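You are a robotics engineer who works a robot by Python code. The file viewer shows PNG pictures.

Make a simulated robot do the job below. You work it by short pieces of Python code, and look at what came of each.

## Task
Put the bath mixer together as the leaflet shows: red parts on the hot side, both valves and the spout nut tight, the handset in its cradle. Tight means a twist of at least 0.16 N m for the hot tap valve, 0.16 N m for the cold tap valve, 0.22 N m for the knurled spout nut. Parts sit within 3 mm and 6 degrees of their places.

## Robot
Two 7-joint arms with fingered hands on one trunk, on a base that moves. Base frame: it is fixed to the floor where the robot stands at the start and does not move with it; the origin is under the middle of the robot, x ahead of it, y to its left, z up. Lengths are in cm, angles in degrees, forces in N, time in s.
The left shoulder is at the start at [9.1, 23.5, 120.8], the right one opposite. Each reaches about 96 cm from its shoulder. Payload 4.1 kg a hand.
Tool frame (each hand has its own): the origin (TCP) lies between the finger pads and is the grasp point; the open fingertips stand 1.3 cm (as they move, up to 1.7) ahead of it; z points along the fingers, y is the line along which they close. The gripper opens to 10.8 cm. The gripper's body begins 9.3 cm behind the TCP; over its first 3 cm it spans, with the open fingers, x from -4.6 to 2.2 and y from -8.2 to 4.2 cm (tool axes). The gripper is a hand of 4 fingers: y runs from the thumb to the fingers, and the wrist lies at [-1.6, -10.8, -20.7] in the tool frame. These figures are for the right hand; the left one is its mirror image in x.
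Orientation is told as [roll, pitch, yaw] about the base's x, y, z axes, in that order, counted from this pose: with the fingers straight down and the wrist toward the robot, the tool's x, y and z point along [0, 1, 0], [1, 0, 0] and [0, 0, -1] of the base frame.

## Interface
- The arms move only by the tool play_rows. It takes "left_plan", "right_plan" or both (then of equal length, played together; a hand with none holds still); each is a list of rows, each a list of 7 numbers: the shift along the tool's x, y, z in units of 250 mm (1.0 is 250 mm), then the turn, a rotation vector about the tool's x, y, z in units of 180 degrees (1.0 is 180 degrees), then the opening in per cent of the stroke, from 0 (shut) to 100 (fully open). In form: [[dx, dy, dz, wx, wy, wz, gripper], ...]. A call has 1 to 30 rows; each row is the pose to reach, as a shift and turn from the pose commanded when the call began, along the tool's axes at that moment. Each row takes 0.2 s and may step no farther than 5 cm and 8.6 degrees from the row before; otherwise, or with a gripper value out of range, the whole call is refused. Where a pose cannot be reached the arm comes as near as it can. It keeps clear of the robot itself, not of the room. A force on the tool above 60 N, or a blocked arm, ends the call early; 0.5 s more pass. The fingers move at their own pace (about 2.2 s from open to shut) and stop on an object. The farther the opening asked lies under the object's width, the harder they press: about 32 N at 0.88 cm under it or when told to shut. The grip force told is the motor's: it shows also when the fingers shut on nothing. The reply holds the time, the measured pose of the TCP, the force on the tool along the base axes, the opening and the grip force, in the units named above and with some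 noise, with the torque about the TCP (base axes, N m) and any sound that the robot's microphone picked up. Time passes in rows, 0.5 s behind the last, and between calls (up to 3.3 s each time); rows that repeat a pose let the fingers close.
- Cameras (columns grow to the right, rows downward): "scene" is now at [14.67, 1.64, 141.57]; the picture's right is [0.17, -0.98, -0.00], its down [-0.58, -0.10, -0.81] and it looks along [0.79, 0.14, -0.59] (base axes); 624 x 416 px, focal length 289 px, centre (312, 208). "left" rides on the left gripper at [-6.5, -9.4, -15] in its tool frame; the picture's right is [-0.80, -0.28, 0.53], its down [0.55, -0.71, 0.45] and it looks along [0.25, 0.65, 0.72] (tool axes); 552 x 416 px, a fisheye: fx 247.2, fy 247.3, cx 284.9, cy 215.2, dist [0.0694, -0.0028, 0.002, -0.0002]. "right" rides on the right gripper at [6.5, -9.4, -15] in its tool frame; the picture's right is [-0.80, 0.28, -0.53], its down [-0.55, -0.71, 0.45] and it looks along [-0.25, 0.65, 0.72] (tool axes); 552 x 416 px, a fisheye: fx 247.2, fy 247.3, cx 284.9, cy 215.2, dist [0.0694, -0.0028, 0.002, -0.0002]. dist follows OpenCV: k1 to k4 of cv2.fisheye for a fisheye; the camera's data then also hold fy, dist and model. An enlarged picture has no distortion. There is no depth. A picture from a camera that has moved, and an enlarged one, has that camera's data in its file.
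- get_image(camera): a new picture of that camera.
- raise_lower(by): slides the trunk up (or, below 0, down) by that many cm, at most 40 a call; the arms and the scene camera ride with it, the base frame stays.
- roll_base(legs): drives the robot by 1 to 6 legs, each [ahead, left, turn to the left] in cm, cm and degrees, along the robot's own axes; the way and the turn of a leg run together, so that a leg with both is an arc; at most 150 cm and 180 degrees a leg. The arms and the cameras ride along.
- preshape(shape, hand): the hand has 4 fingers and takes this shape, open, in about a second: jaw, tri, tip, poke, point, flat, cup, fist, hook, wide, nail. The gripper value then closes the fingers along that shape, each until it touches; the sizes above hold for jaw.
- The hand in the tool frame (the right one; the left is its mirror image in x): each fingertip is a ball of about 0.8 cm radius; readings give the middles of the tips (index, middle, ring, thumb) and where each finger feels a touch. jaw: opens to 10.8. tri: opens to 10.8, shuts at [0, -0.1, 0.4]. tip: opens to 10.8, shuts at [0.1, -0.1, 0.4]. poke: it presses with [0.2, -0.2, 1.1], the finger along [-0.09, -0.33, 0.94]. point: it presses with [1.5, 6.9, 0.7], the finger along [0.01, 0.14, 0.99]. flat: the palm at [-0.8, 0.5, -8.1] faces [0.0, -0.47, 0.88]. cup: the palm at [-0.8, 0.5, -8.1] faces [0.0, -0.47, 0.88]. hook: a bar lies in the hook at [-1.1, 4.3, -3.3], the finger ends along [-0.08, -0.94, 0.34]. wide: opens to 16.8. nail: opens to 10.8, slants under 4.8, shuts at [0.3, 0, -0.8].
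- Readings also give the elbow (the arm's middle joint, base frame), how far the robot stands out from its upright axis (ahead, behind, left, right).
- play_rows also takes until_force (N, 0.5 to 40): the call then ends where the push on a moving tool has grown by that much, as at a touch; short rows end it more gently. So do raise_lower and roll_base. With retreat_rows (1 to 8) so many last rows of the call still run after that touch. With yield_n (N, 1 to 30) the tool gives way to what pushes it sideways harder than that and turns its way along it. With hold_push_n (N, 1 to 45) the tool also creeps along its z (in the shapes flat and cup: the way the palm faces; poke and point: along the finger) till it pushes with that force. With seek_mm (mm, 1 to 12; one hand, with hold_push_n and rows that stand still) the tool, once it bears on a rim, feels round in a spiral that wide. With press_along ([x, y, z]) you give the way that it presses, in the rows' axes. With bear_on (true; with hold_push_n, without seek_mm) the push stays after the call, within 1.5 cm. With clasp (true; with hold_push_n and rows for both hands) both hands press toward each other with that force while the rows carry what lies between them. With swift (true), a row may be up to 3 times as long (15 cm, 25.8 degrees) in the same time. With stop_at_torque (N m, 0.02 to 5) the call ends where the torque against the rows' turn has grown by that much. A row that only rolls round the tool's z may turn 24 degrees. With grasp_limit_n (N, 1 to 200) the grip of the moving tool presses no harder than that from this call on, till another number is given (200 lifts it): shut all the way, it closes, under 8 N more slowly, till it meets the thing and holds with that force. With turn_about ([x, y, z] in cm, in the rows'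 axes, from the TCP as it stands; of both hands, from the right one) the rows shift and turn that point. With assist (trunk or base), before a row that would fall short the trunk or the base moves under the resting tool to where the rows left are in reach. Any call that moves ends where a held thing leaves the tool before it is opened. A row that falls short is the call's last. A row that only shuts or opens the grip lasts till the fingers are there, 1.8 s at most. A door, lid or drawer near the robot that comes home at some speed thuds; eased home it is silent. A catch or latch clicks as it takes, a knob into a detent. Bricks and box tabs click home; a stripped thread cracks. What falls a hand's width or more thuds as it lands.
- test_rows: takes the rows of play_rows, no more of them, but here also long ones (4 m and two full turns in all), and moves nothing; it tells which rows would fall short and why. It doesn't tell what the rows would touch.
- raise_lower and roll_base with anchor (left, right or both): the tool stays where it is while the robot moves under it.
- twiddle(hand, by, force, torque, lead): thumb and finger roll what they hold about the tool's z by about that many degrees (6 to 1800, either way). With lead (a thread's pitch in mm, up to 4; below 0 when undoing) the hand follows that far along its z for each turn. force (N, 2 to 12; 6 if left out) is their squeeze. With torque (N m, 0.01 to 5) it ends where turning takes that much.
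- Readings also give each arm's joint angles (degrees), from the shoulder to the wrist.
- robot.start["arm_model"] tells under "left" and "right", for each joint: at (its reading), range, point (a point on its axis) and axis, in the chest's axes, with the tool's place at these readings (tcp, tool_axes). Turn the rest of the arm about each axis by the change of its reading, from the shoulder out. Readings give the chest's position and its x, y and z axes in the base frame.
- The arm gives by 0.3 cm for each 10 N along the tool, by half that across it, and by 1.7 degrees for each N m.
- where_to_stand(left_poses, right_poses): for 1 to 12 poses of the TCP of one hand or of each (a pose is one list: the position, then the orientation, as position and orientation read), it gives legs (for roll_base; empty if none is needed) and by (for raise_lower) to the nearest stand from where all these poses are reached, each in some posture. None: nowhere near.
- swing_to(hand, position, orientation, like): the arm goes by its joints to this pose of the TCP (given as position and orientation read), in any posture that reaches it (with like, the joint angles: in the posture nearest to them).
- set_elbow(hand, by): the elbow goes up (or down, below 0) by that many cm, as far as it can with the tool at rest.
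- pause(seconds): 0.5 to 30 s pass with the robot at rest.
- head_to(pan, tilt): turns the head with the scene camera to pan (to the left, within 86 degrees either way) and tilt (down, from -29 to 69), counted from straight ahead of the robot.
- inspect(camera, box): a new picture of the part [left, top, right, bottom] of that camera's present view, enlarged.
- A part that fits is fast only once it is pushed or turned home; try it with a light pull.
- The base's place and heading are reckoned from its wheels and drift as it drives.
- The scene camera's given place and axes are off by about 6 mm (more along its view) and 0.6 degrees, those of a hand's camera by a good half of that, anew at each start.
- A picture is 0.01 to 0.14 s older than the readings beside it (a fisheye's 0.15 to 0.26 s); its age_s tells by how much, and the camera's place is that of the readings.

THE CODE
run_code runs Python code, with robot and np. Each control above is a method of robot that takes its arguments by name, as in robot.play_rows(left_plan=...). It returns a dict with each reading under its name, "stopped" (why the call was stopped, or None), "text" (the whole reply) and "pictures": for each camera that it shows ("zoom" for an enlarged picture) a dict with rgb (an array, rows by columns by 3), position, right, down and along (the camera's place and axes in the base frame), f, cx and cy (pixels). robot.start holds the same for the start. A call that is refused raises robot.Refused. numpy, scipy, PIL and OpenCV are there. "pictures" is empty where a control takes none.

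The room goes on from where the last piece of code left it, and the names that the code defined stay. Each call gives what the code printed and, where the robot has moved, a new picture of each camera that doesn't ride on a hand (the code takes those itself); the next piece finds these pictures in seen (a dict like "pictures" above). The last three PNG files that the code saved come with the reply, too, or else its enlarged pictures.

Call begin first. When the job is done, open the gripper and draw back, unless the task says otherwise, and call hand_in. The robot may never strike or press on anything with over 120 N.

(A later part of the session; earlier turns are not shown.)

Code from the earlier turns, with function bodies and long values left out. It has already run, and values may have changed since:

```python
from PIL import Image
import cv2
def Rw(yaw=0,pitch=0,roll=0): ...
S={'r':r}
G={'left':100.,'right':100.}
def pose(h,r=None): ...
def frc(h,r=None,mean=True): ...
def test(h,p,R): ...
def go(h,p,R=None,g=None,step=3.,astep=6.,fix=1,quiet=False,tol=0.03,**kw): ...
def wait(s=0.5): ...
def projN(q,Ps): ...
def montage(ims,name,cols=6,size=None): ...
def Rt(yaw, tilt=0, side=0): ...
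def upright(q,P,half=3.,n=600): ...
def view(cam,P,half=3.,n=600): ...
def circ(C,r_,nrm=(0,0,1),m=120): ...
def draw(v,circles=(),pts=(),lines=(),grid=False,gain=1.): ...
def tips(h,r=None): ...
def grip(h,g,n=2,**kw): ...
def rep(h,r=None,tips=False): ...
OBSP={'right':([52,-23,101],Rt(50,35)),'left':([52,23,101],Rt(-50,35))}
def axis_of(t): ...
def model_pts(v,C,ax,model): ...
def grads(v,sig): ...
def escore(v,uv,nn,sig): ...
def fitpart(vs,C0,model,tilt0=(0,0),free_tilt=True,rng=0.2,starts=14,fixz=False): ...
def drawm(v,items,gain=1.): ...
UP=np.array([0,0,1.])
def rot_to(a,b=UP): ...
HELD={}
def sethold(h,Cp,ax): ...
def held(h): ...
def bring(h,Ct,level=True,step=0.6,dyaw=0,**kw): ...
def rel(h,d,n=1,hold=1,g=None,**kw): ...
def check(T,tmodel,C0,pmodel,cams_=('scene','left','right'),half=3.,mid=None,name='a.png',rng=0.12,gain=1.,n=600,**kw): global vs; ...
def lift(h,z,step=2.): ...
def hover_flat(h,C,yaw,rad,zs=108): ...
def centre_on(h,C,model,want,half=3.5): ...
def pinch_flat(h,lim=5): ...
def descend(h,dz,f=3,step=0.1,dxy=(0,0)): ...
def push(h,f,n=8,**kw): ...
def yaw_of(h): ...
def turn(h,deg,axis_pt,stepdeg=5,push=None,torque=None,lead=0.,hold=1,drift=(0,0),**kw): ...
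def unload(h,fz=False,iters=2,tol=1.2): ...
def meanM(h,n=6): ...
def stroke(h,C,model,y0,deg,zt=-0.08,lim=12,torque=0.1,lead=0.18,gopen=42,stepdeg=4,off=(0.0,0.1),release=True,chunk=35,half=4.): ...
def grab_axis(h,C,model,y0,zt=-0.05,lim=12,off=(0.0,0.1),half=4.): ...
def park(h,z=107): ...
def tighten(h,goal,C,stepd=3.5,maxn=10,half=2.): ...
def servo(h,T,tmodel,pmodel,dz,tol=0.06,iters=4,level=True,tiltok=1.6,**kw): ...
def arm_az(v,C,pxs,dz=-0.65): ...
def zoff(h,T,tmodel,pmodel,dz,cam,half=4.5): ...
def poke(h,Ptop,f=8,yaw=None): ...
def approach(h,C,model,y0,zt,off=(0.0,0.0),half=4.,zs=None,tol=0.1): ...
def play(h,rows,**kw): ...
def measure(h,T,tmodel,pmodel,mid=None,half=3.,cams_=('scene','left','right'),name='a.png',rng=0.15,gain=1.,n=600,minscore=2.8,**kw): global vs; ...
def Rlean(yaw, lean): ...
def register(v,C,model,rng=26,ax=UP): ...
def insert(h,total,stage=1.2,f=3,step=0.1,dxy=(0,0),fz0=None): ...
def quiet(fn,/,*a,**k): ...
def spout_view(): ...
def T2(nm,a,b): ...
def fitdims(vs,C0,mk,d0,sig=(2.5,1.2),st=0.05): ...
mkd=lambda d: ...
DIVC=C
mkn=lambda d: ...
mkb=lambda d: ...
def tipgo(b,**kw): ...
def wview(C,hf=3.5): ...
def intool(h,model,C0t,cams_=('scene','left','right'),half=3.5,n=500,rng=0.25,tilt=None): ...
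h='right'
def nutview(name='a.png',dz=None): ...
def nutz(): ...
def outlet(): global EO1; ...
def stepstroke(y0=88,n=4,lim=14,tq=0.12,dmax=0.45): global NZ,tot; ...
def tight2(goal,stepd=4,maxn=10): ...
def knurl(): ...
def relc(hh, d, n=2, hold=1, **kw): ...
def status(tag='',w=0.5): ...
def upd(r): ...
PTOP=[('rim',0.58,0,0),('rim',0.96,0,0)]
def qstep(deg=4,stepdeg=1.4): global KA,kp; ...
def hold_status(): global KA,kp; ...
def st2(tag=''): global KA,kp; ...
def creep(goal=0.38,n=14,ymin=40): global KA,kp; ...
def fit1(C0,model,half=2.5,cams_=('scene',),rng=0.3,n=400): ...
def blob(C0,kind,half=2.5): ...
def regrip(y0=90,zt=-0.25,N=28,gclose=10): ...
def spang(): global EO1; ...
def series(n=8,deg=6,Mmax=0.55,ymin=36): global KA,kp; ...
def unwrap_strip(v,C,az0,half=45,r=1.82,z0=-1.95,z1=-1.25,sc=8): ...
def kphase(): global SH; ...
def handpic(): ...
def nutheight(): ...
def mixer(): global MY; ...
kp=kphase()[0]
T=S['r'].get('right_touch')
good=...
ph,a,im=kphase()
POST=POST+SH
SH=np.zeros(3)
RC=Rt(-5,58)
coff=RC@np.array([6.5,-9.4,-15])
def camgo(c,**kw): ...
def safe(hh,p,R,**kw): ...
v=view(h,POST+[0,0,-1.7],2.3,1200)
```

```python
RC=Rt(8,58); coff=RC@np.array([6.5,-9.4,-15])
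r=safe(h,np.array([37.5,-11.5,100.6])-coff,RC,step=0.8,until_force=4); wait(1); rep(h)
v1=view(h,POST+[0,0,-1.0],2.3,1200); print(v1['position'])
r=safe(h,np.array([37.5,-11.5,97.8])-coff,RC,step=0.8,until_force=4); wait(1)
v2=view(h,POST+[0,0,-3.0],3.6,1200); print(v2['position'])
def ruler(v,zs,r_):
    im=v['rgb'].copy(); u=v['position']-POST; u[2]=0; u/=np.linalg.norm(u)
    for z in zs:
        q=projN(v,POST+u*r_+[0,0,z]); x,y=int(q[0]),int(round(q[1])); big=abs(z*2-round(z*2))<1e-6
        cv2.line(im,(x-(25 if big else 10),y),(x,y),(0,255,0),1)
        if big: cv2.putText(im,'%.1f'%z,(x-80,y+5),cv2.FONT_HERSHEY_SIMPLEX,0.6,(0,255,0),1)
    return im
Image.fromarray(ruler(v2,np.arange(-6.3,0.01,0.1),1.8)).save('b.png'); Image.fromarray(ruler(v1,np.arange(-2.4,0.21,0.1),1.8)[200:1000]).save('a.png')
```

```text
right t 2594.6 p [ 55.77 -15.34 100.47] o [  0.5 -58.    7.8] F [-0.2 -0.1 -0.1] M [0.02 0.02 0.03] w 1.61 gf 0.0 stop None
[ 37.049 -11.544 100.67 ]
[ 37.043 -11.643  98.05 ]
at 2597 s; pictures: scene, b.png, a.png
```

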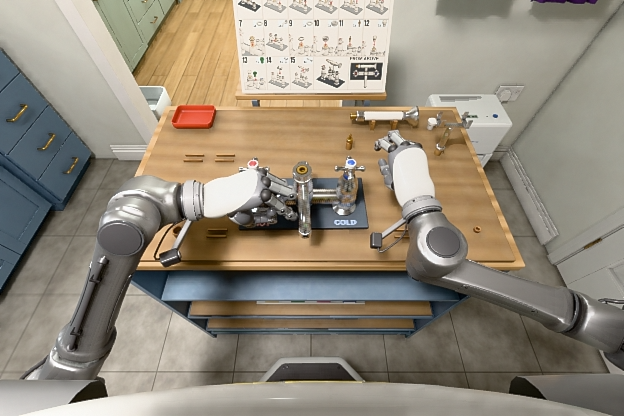

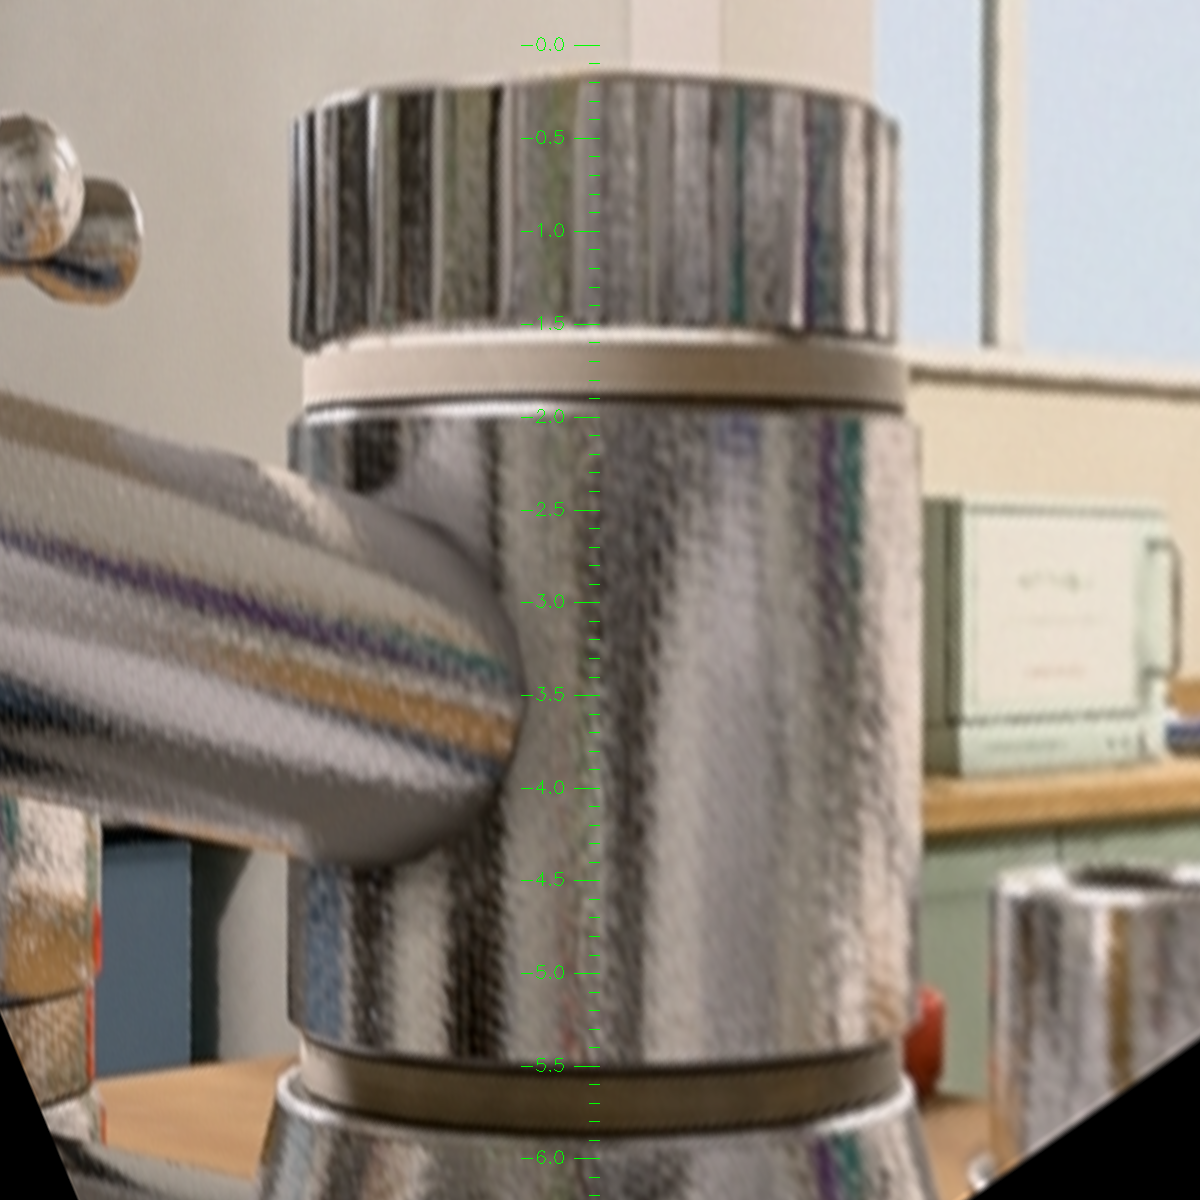

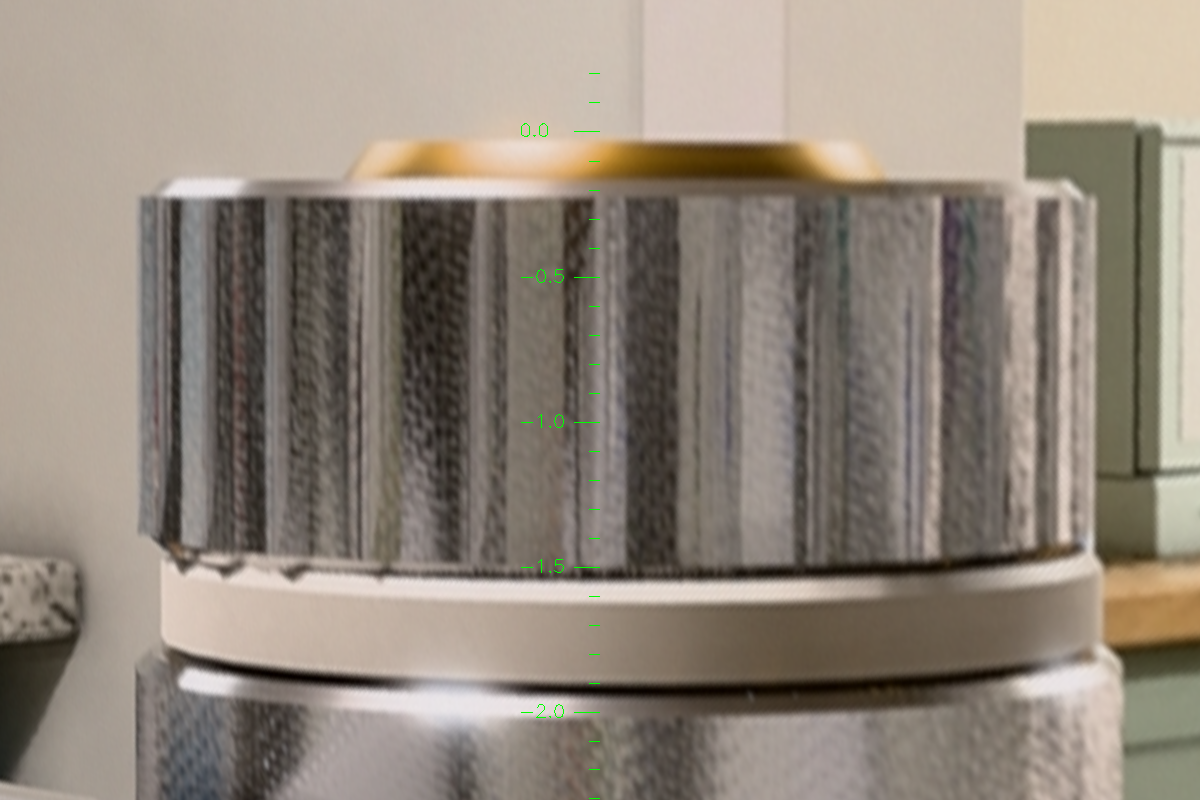

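```python
safe(h,np.array([37.5,-12.5,101])-coff,RC,step=1.5)
safe(h,[56,-21,104],Rt(40,35)); safe(h,[55,-19,110],Rw(70)); grip(h,45,n=4); safe(h,[49.3,1.2,109],Rw(72)); rep(h,tips=True)
relc('left',[0,0.3,0]); wait(.5); print(tips('left')[0]); mixer()
def lasttwist(y0,off0=0.0):
    global kp
    im=regrip(y0=y0,zt=-0.25,N=27); kp=kphase()[0]
    T=S['r'].get('right_touch'); good=np.linalg.norm(frc(h))<4.5 and T is not None and all(T[k] is not None and abs(T[k][2]-0.38)<0.17 for k in (0,1,3)) and S['r']['right_grip_width']>2.3
    ok=False
    if good:
        for i in range(7):
            bad,M=series(n=1,deg=3)
            if bad: break
            if M>0.5 or (spang()>-1.0 and M>0.36): ok=True; break
    if G[h]<40: grip(h,45,n=4)
    ph,a,im=kphase(); print('good',good,'ok',ok,'open: knurl',ph,kp,'spout',spang(),frc('left').round(1)); return ok
for y0 in (68,80):
    if lasttwist(y0): break
```

```text
right t 2605.9 p [ 49.38   1.21 109.15] o [ 0.1  0.2 72.2] F [ 0.2 -0.3  0.2] M [-0.01 -0.02 -0.02] w 4.67 gf 0.1 stop None
    tips [[0.88, 3.12, 0.43], [-0.84, 3.22, 0.35], [-2.69, -0.81, -6.08], [-0.31, -3.21, 0.31]] q [128.8, 48.8, -132.5, 117.8, -19.8, 10.1, 134.2]
[40.404  3.01  98.324]
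[ 49.07  10.04 102.8 ] [ 49.19  -7.88 102.8 ] [ 49.25   1.12 100.9 ] mixer yaw 0.4 spout -2.6
right t 2620.1 p [ 49.21   1.19 100.34] o [-0.2  0.  67.9] F [-1.9 -3.1  0.3] M [ 0.03  0.01 -0.04] w 2.52 gf 27.1 stop None
    | right_touch: [[0.84, 1.55, 0.41], [-0.91, 1.68, 0.4], -, [-0.17, -1.79, 0.28]]
yaw 64.9 Mz 0.13 TL -0.12 nut 89.3 (0.3) 1.2 spout -2.5 FR [-2.3 -1.7 -0.2] w 2.44 gf 27.0 SH [0. 0.] 
yaw 62.0 Mz 0.14 TL -0.02 nut 89.5 (0.2) 1.2 spout -2.3 FR [-0.4 -3.7  0.8] w 2.45 gf 26.7 SH [-0.01  0.  ] 
yaw 59.4 Mz 0.23 TL -0.03 nut 90.0 (0.5) 1.2 spout -2.1 FR [-2.5 -3.2  1. ] w 2.45 gf 26.9 SH [0. 0.] 
yaw 56.4 Mz 0.34 TL -0.01 nut 90.5 (0.5) 1.1 spout -1.5 FR [-1.9  0.3 -0.3] w 2.45 gf 26.9 SH [-0.  0.] 
yaw 53.6 Mz 0.39 TL -0.04 nut 91.4 (0.9) 1.2 spout -0.8 FR [-3.2  2.   0.4] w 2.45 gf 26.6 SH [0.   0.01] 
good True ok True open: knurl 3.1 2.6 spout -0.2 [ 0.1 -0.1  0.1]
at 2630 s; pictures: scene, 4371_zoom.png, 4374_zoom.png, 4375_zoom.png
```

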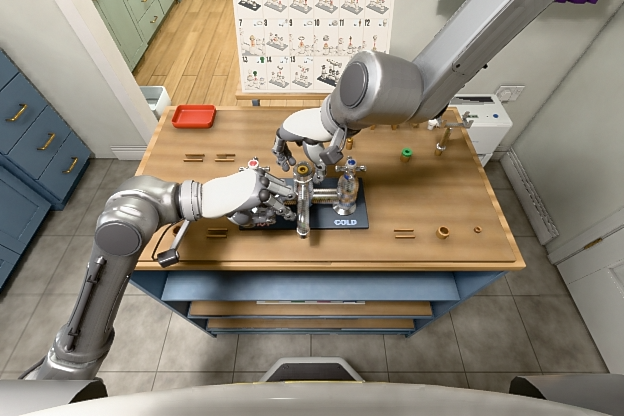

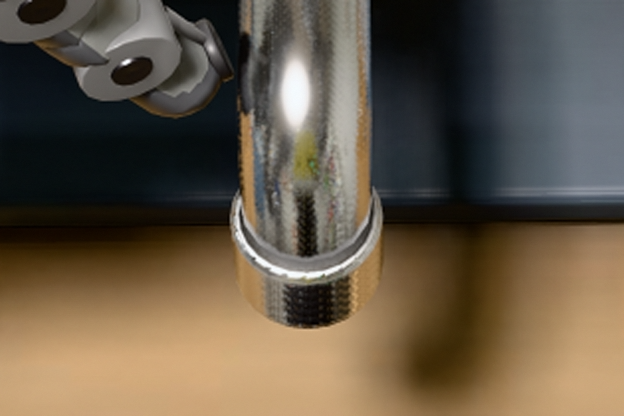

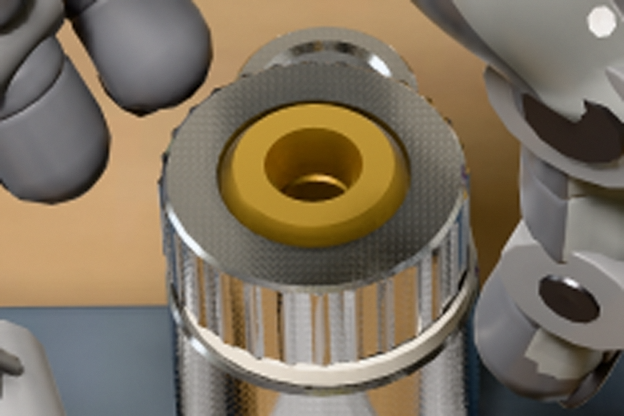

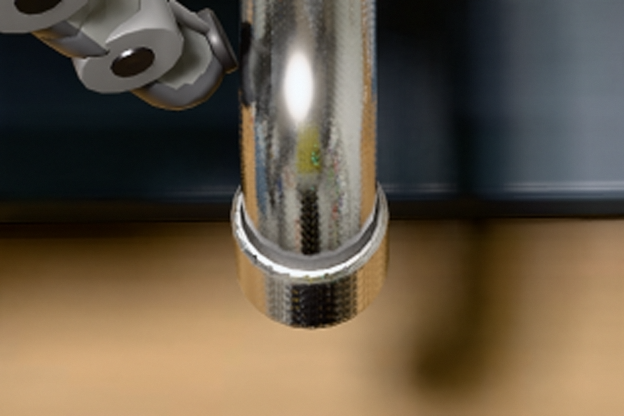

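```python
r=rel(h,[0,0,3],n=4,until_force=4); lift(h,110)
tipgo([40.4,5,98.3],fix=0,step=0.8,quiet=True,until_force=4); tipgo([40.6,16,100],fix=0,quiet=True,step=2); tipgo([43,22,102],fix=0,quiet=True,step=2)
OBSP['left']=([49.5,24.5,101],OBSP['left'][1]); OBSP['right']=([49.5,-21.5,101],OBSP['right'][1])
safe('left',[52,25,107],OBSP['left'][1]); safe(h,[62,-8,114],Rw(75))
upd(robot.raise_lower(by=-5)); wait(.5)
safe('left',*OBSP['left']); rep('left',tips=True)
safe(h,[67,-9,107],Rw(75)); rep(h,tips=True); print(S['r']['right_elbow'])
mixer()
DIV=[('far',0.72,-0.03,0),('side',0.8,-1.0,-0.15),('near',0.8,-1.07,0),('side',0.29,0.1,1.24),('far',0.25,1.34,0),('near',0.29,0.0,0)]
vs=[view(c,DIVC,3,500) for c in('scene',h)]
C1,a1,f=fitpart(vs,DIVC,DIV,free_tilt=False,rng=0.3); print(C1,f)
montage([drawm(v,[(C1,UP,DIV)]) for v in vs],'a.png')
```

```text
left t 2643.9 p [ 49.24  24.54 101.04] o [  0.4 -35.  -50.1] F [-0.2  0.2  0.5] M [-0.01  0.   -0.04] w 0.0 gf 0.0 stop None
    tips [[-0.3, -0.09, 0.3], [0.93, -0.41, -5.0], [2.65, -0.84, -5.92], [-0.62, -0.51, -4.49]] q [1.2, 47.5, 11.9, 143.8, 78.0, -58.5, -6.9]
right t 2644.8 p [ 67.05  -8.89 106.92] o [ 0.2 -0.1 75. ] F [0.3 0.5 0. ] M [-0.03 -0.01 -0.01] w 5.01 gf 0.0 stop None
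    tips [[0.83, 3.14, 0.42], [-1.0, 3.17, 0.45], [-2.76, -0.75, -5.98], [-0.28, -3.26, 0.26]] q [115.5, 52.5, -128.2, 83.9, -9.8, 40.2, 109.4]
[68.94, -33.0, 138.14]
[ 49.03  10.05 102.8 ] [ 49.15  -7.87 102.8 ] [ 49.23   1.13 100.9 ] mixer yaw 0.39 spout -0.2
[ 69.408 -10.74   90.548] 4.046462245747574
at 2645 s; pictures: scene, a.png
```

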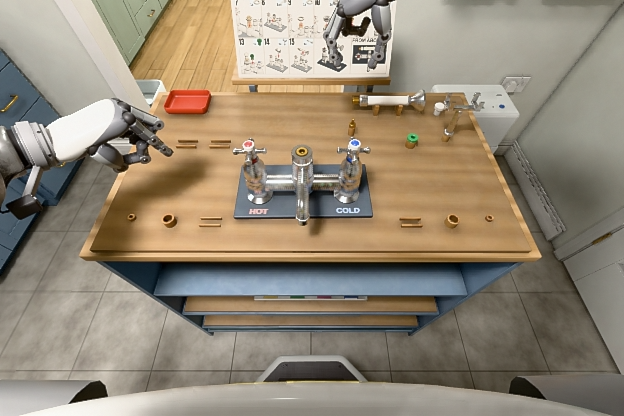

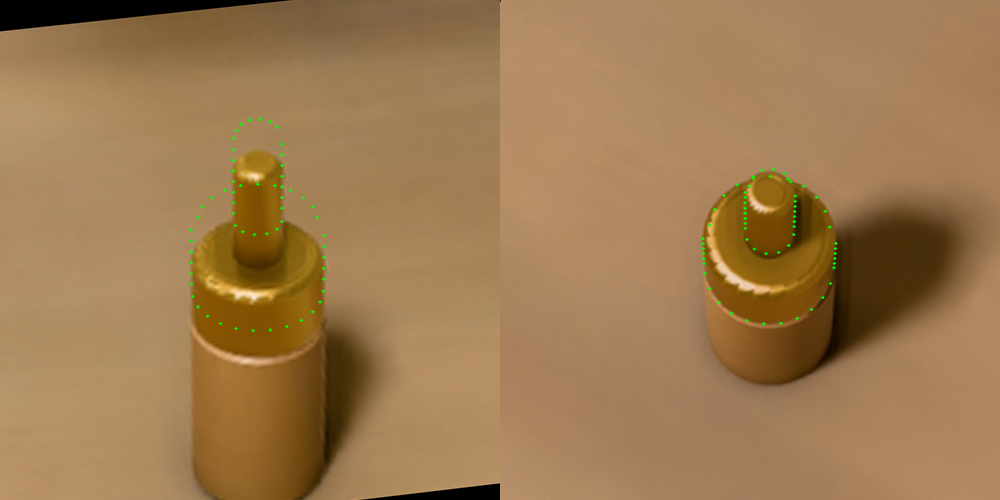

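```python
upd(robot.set_elbow(hand=h,by=-15)); rep(h,tips=True); print(S['r']['right_elbow'])
DIVC=np.array([69.2,-10.7,90.27]); grip(h,32,n=3)
im=approach(h,DIVC,DIV,75,zt=0.05,off=(0.0,-0.1),half=3.,zs=100)
montage([im,view('scene',DIVC,3.5,600)['rgb']],'a.png'); rep(h,tips=True)
```

```text
right t 2646.5 p [ 67.22  -8.98 106.91] o [-0.  -0.3 74.9] F [ 0.7 -0.1  0.1] M [ 0.01 -0.03 -0.04] w 5.01 gf 0.1 stop None
    tips [[0.83, 3.14, 0.42], [-1.0, 3.17, 0.45], [-2.76, -0.75, -5.98], [-0.28, -3.26, 0.26]] q [85.7, 53.3, -72.7, 75.3, -60.7, 62.6, 139.4]
[72.24, -37.01, 123.7]
in tool [0.21 0.33 2.75] score 4.72 world [ 69.02 -10.41  90.27]
in tool [ 0.19  0.09 -0.06] score 4.96 world [ 68.92 -10.35  90.27]
in tool [ 0.03 -0.01 -0.08] score 4.74 world [ 69.08 -10.36  90.27]
right t 2656.8 p [ 69.12 -10.36  90.19] o [ 0.  0. 75.] F [ 0.1  0.1 -0.1] M [ 0.06 -0.03  0.01] w 3.51 gf 0.2 stop None
right t 2656.8 p [ 69.12 -10.36  90.19] o [ 0.  0. 75.] F [ 0.1  0.1 -0.1] M [ 0.06 -0.03  0.01] w 3.51 gf 0.2 stop None
    tips [[0.87, 2.51, 0.44], [-0.95, 2.55, 0.38], [-2.67, -0.75, -5.98], [-0.2, -2.5, 0.27]] q [72.4, 48.0, -75.4, 70.1, -63.7, 52.6, 128.9]
at 2657 s; pictures: scene, a.png
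```

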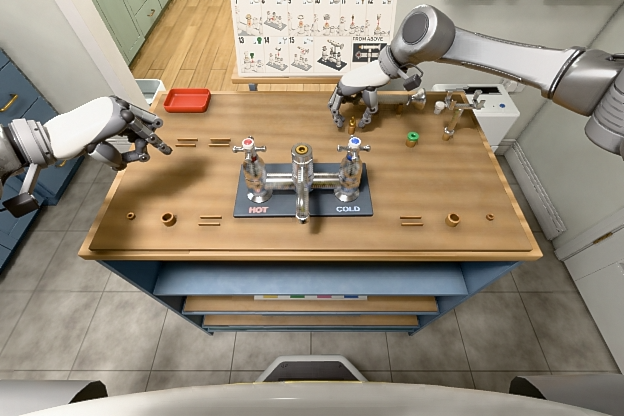

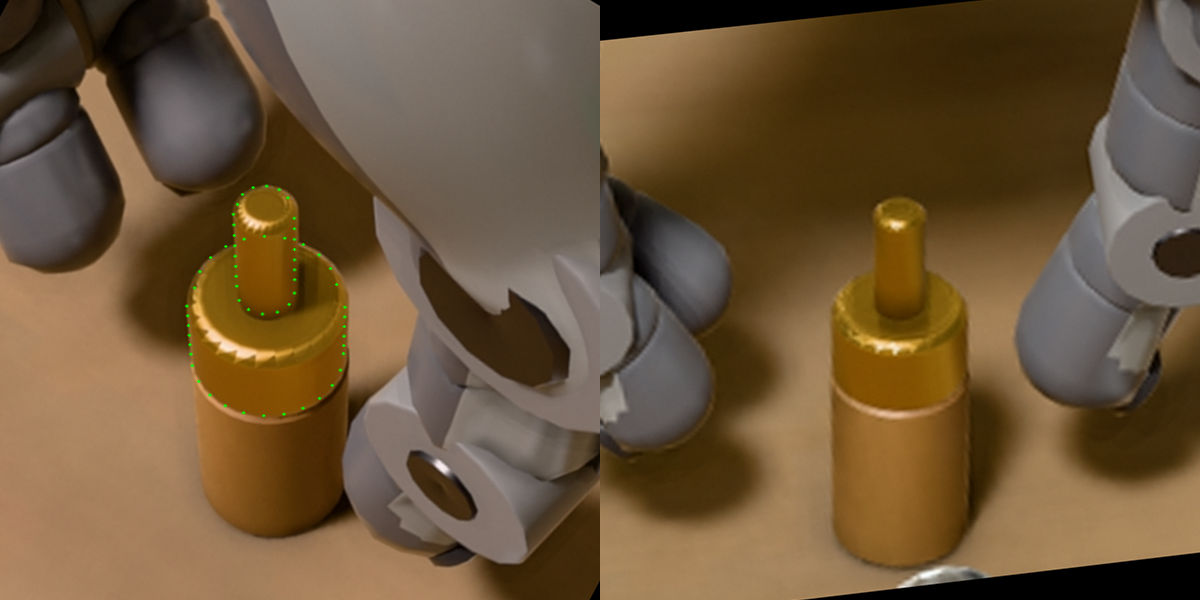

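```python
def tipdraw(v,hh):
    T=tips(hh); im=v['rgb'].copy()
    for k in (0,1,3):
        u=projN(v,T[k]); rr=v['f']*0.8/np.linalg.norm(T[k]-v['position']); cv2.circle(im,(int(u[0]),int(u[1])),int(rr),(0,255,0),1)
    return im
vs=[view(c,DIVC,3.5,700) for c in (h,'scene')]
montage([tipdraw(v,h) for v in vs],'a.png')
for v in vs:
    C,a,f=fitpart([v],DIVC+[-0.1,0.15,0],DIV,free_tilt=False,fixz=True,rng=0.25); print(C,f)
```

```text
[ 69.084 -10.353  90.27 ] 4.681896483469443
[ 69.114 -10.685  90.27 ] 4.362170936150666
at 2657 s; pictures: a.png
```

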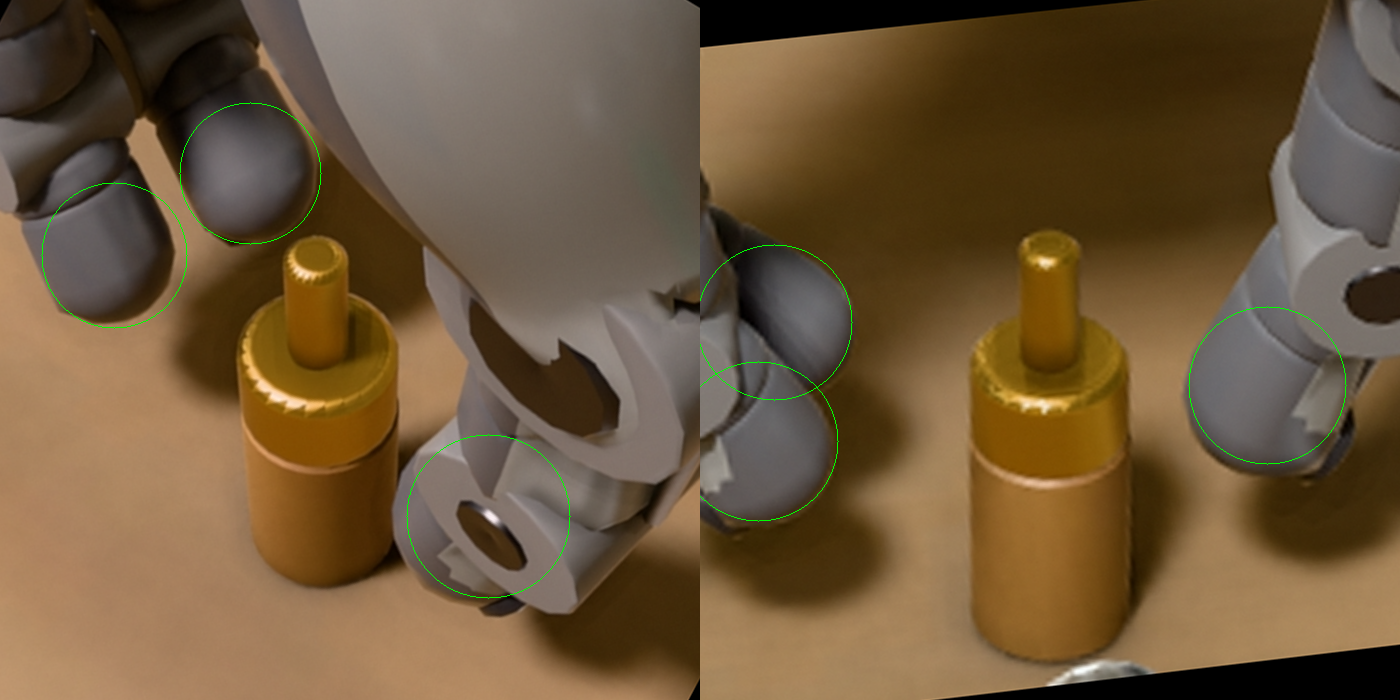

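```python
p,R=pose(h); tgt=np.array([69.1,-10.64,90.3])-R@np.array([0,0.05,0]); rel(h,(tgt-p)*0.85); wait(.5); print((pose(h)[0]-tgt).round(2))
grip(h,0,n=9,grasp_limit_n=6); rep(h); unload(h); grip(h,0,n=3,grasp_limit_n=9); rep(h)
r=rel(h,[0,0,1.2],n=6,until_force=4); rep(h,r)
if not r.get('stopped'): r=rel(h,[0,0,2.8],n=7,until_force=4); wait(.5); rep(h)
p,R=pose(h); C0=p+R@np.array([0,0.05,0.])
vs=[view(c,C0+[0,0,-1],3.5,700) for c in (h,'scene')]
montage([drawm(v,[(C0,UP,DIV)]) for v in vs],'a.png')
```

```text
[-0.17  0.07 -0.09]
right t 2660.6 p [ 68.91 -10.62  90.26] o [ 0.  0. 75.] F [ 0.2 -0.1  0.6] M [ 0.03 -0.02  0.  ] w 0.36 gf 4.1 stop None
    | right_touch: [[0.72, 0.63, 0.44], [-0.43, 0.48, 0.41], -, [0.09, -0.86, 0.4]]
right t 2662.3 p [ 68.92 -10.61  90.26] o [ 0.  0. 75.] F [ 0.3 -0.3  1.1] M [ 0.01 -0.02  0.  ] w 0.34 gf 6.2 stop None
    | right_touch: [[0.7, 0.46, 0.47], [-0.32, 0.5, 0.44], -, [0.04, -0.77, 0.4]]
right t 2664.2 p [ 68.82 -10.52  91.46] o [ 0.  0. 75.] F [-1.3 -0.4 -0.9] M [ 0.01  0.01 -0.02] w 0.35 gf 5.9 stop None
    | right_touch: [[0.73, 0.43, 0.53], [-0.35, 0.56, 0.38], -, [0.13, -0.83, 0.43]]
right t 2666.8 p [ 69.02 -10.51  94.37] o [ 0.  0. 75.] F [-0.4 -0.1 -0.3] M [ 0.    0.02 -0.02] w 0.32 gf 9.2 stop None
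    | right_touch: [[0.66, 0.62, 0.49], [-0.51, 0.33, 0.4], -, [0.07, -0.76, 0.42]]
at 2667 s; pictures: scene, a.png
```

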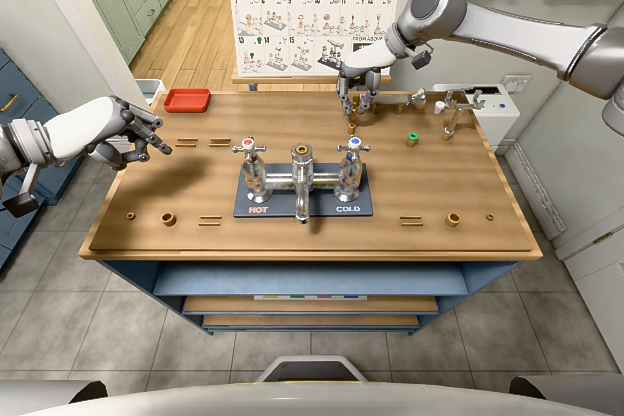

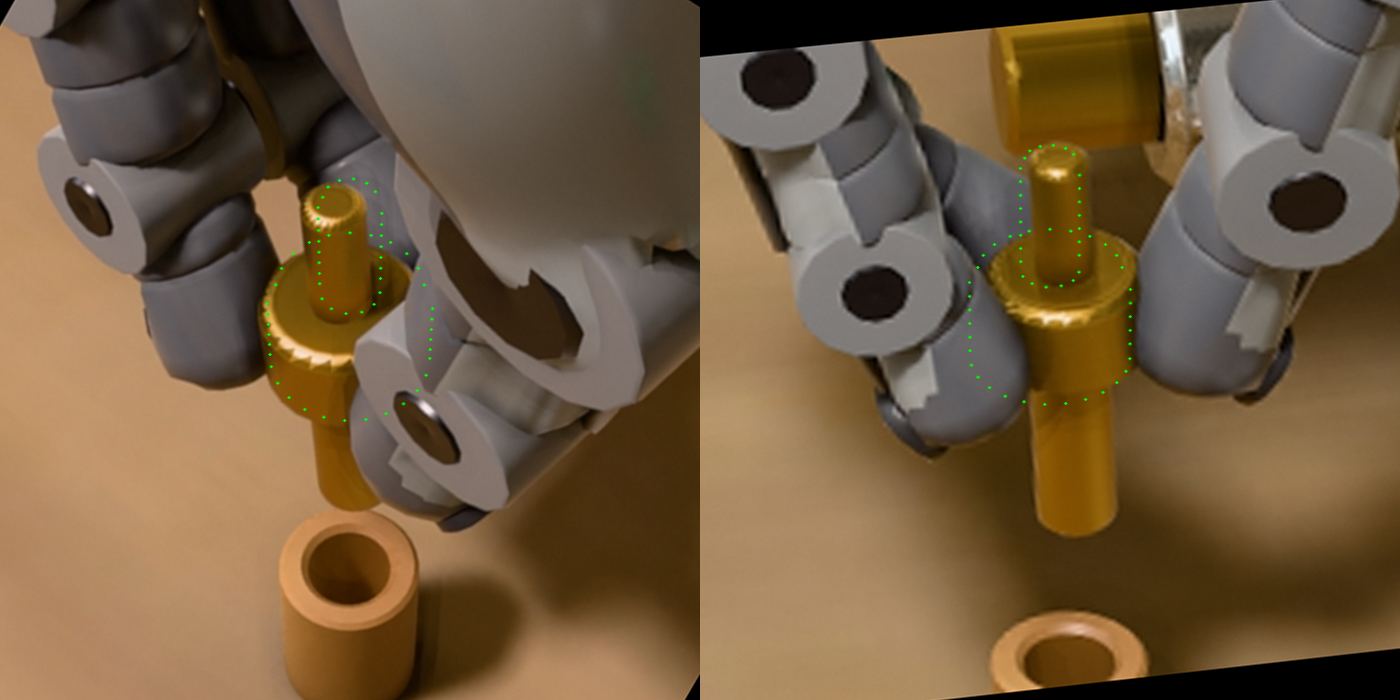

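```python
DIV2=[('far',0.72,-0.03,0),('side',0.8,-0.9,-0.15),('near',0.8,-1.02,0),('side',0.29,0.1,1.24),('far',0.25,1.34,0),('near',0.29,0.0,0),('side',0.41,-3.1,-1.5),('near',0.4,-3.2,0)]
HELD[h]=(np.array([0.05,-0.05,0.0]),np.array([0,0,-1.]))
lift(h,110); POST=np.array([49.27,1.12,100.9])
R=Rw(70); tgt=POST+[0,0,3.9]-R@HELD[h][0]
safe(h,[tgt[0],tgt[1],110],R,step=2); r=go(h,tgt,R,step=1.0,fix=1,tol=.1,until_force=3); wait(.5); rep(h,tips=True)
PN=PTOP+[('rim',1.75,-0.15,0),('side',1.81,-1.4,-0.3),('near',1.79,-1.52,0),('near',1.8,-1.88,0)]
measure(h,POST,PN,DIV2,half=4.0,rng=0.2,minscore=0)
```

```text
right t 2675.5 p [ 49.32   1.11 104.69] o [-0.1 -0.1 70. ] F [ 0.8 -0.5  0.2] M [ 0.02  0.02 -0.03] w 0.4 gf 9.2 stop None
    | right_touch: [[0.65, 0.51, 0.53], [-0.5, 0.4, 0.35], -, [0.14, -0.77, 0.4]]
right t 2676.0 p [ 49.32   1.12 104.7 ] o [-0.1 -0.1 70. ] F [ 0.  -0.1 -0. ] M [-0.03 -0.01  0.  ] w 0.44 gf 8.8 stop None
    | right_touch: [[0.69, 0.56, 0.49], [-0.53, 0.33, 0.37], -, [0.07, -0.77, 0.41]]
    tips [[1.02, 1.02, 0.51], [-1.03, 0.65, 0.38], [-2.71, -0.49, -7.14], [-0.03, -1.39, 0.35]] q [118.5, 53.7, -113.8, 112.6, -59.2, 23.5, 172.7]
reg [((-0.7, -0.3), 5.28), ((-12.7, 3.2), 4.17), ((-2.0, -1.8), 4.52)] pred [-0.01 -0.03  3.8 ] meas [-0.171 -0.007  4.194] tilt [-1.1  2.9] score 4.43
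at 2676 s; pictures: scene, a.png
```

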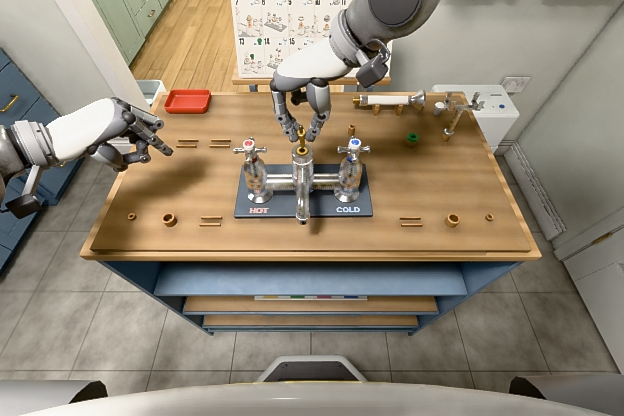

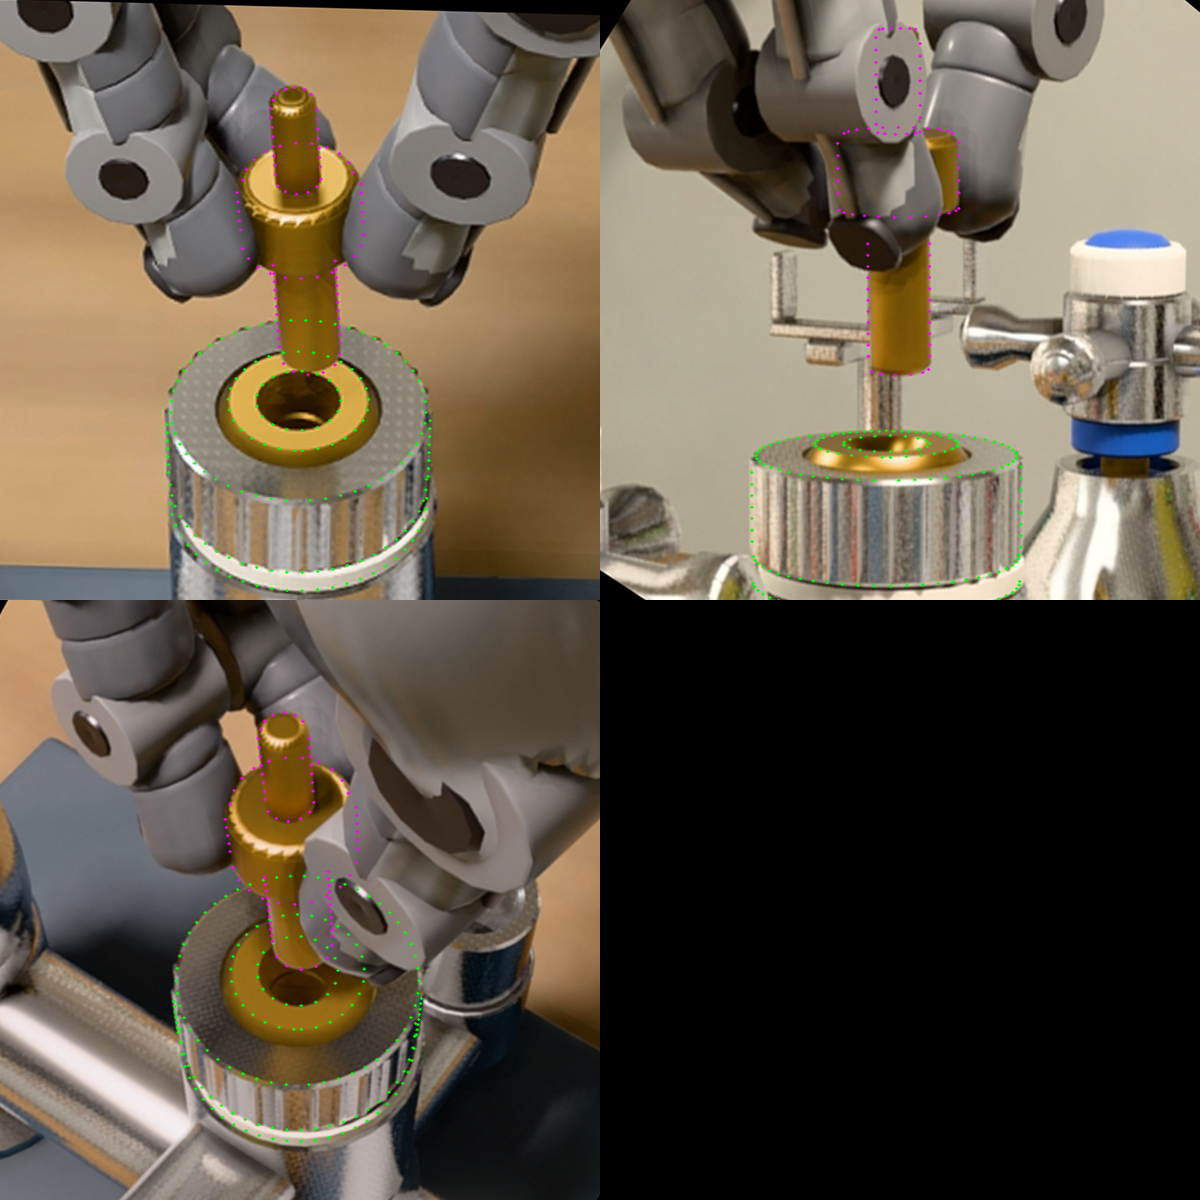

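```python
DIV2[1]=('side',0.78,-0.9,-0.15)
bring(h,POST+[0,0,3.75],dyaw=14,quiet=True,until_force=3); wait(.5); rep(h,tips=True)
measure(h,POST,PN,DIV2,half=3.8,rng=0.15)
ok=servo(h,POST,PN,DIV2,3.45,tol=0.06,tiltok=1.3,half=3.6); print(ok); rep(h)
```

```text
right t 2678.0 p [ 49.41   1.21 104.32] o [ 2.2 -2.2 83.8] F [ 0.2  0.2 -0.5] M [-0.01 -0.01  0.02] w 0.36 gf 8.8 stop None
    | right_touch: [[0.74, 0.64, 0.49], [-0.53, 0.42, 0.44], -, [0.07, -0.82, 0.31]]
    tips [[1.02, 1.02, 0.51], [-1.01, 0.81, 0.49], [-2.71, -0.49, -7.14], [0.03, -1.39, 0.43]] q [106.4, 55.3, -103.7, 108.7, -47.8, 31.5, 146.6]
reg [((-0.4, -0.8), 4.93), ((-13.7, 3.0), 3.82), ((-7.5, 0.9), 4.42)] pred [-0.06  0.01  3.82] meas [-0.117  0.069  3.643] tilt [ 0.6 -0.5] score 4.34
reg [((-0.5, -1.0), 4.65), ((-12.7, 2.2), 3.85), ((-1.6, -2.2), 4.3)] pred [0.03 0.   3.45] meas [ 0.054 -0.046  3.503] tilt [-0.2  0.5] score 4.15
reg [((-0.7, -0.9), 4.73), ((-13.8, 2.2), 3.78), ((3.4, -4.8), 4.23)] pred [-0.01  0.2   3.57] meas [-0.024  0.052  3.525] tilt [-0.2  1.1] score 4.19
True
right t 2680.8 p [ 49.5    1.39 104.2 ] o [ 2.2 -2.2 83.8] F [-0.1 -0.2 -0.6] M [0.   0.   0.01] w 0.38 gf 8.9 stop None
    | right_touch: [[0.66, 0.58, 0.54], [-0.51, 0.36, 0.44], -, [0.06, -0.8, 0.37]]
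at 2681 s; pictures: scene, a.png
```

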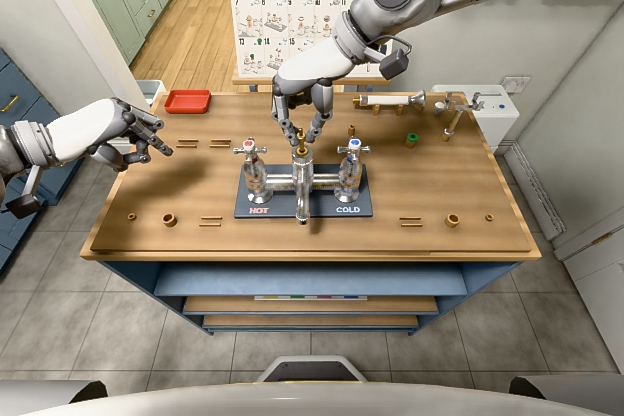

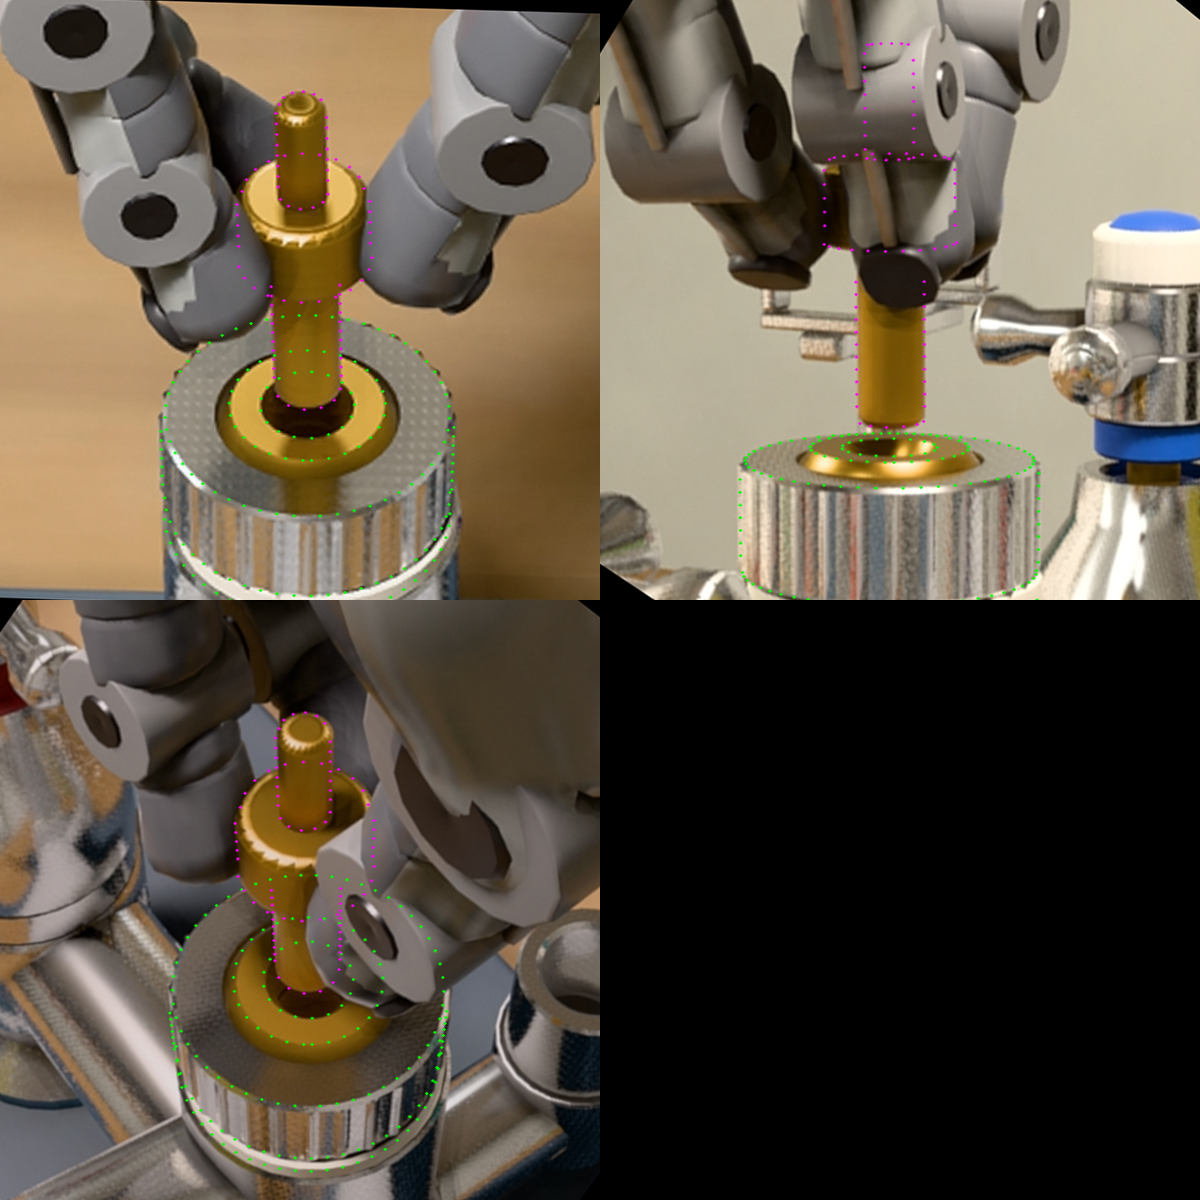

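```python
insert(h,2.4,stage=1.0,f=2.5,step=0.1)
measure(h,POST,PN,DIV2[:6],half=3.2,rng=0.15,minscore=0)
```

```text
down 1.0 F [ 0.2 -0.7 -0.3]  []
down 2.05 F [-0.1 -0.8  0.2]  []
down 1.93 F [ 0.2 -0.   0.2] stop []
right t 2688.6 p [ 49.39   1.25 102.27] o [ 2.2 -2.2 83.8] F [ 0.2 -0.   0.2] M [-0.02  0.    0.  ] w 0.28 gf 6.2 stop None
    | right_touch: [[0.68, 0.55, 0.52], [-0.41, 0.31, 0.41], -, [0.1, -0.86, 0.49]]
reg [((-1.0, -1.9), 3.97), ((-15.4, 2.4), 4.46), ((1.4, 2.4), 3.49)] pred [-0.13 -0.08  1.6 ] meas [-0.106  0.077  1.576] tilt [-2.1  0.1] score 3.83
at 2689 s; pictures: scene, a.png
```

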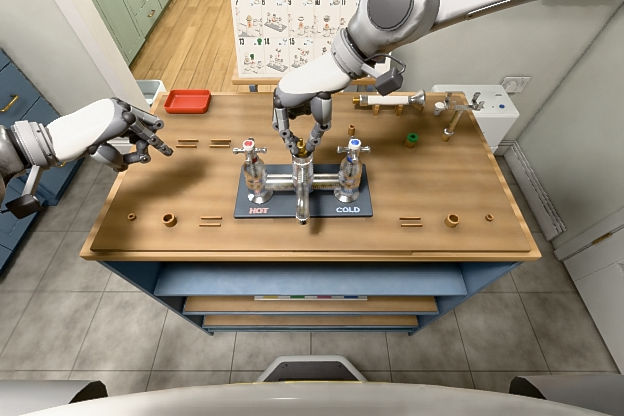

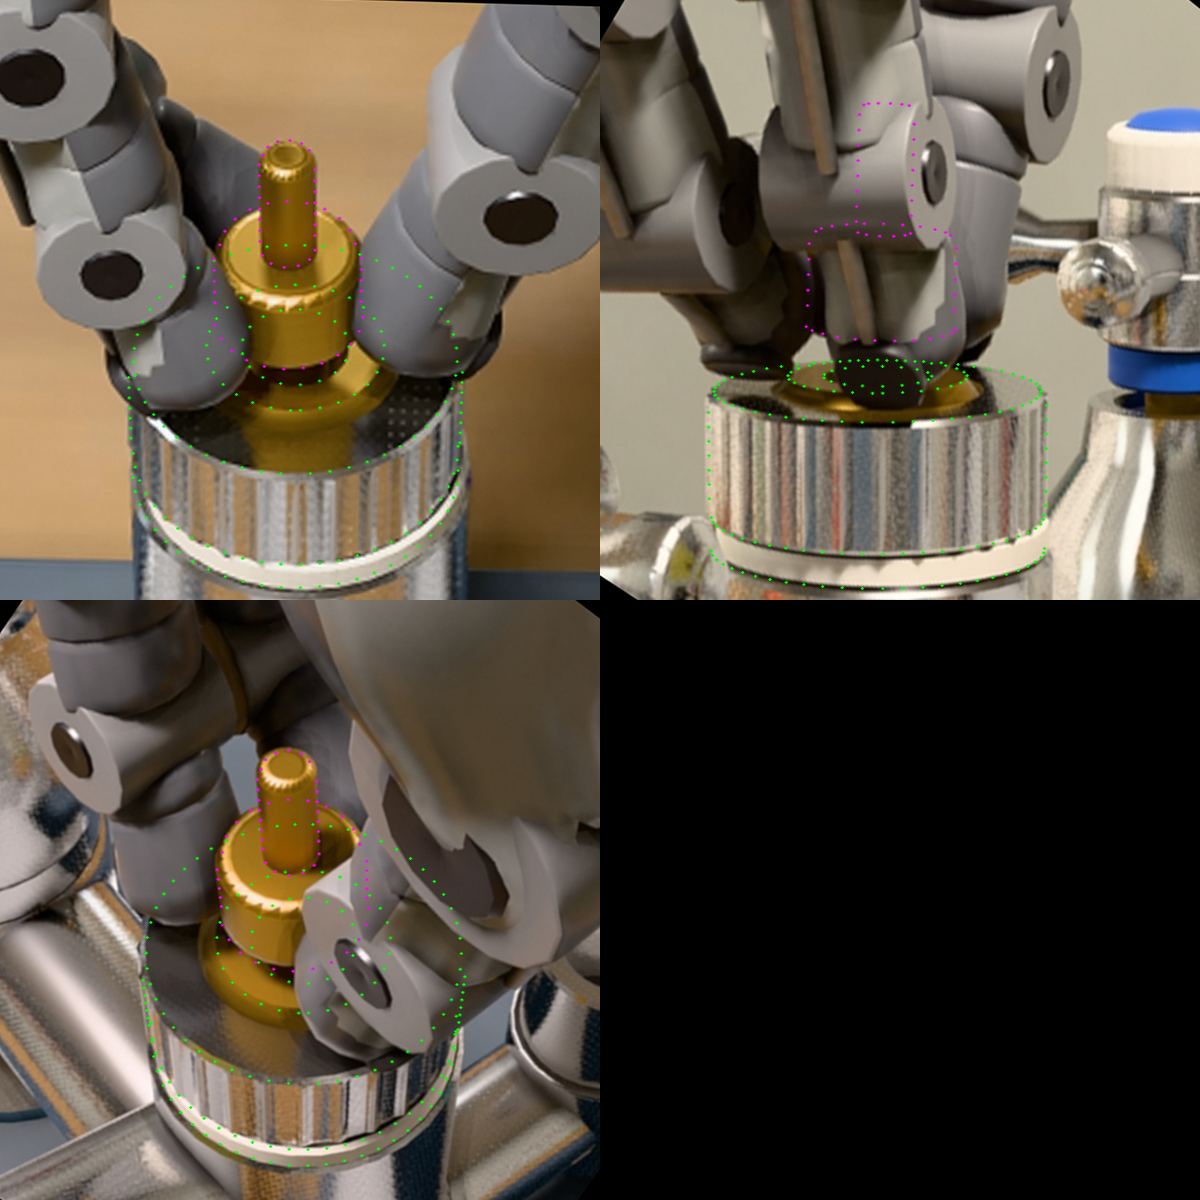

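```python
rel(h,[0,0,0.12]); grip(h,28,n=4); wait(1); r=rel(h,[0,0,4],n=6,until_force=3); lift(h,109)
def chk(T,tm,C0,pm,half=3.,cams_=('scene','left','right'),name='a.png',rng=0.2):
    vs=[v for v in (view(c,(T+C0)/2,half,600) for c in cams_) if v is not None]
    regs=[register(v,T,tm) for v in vs]
    C1,a1,f=fitpart(vs,C0,pm,rng=rng); print('rel',(C1-T).round(2),'tilt',np.degrees(a1[:2]).round(1),'score',round(f,2),[float(r_[1]) for r_ in regs])
    montage([drawm(v,[(T,UP,tm),(C1,a1,pm)]) for v in vs],name,cols=3); return C1,a1
PN2=PN[2:]+[('near',0.96,0,0)]
chk(POST,PN2,POST+[0,0,1.3],DIV2[:6],rng=0.3)
```

```text
rel [-0.03  0.02  1.  ] tilt [-1.1  0.3] score 4.96 [4.03, 4.92, 5.11]
at 2696 s; pictures: scene, a.png
```

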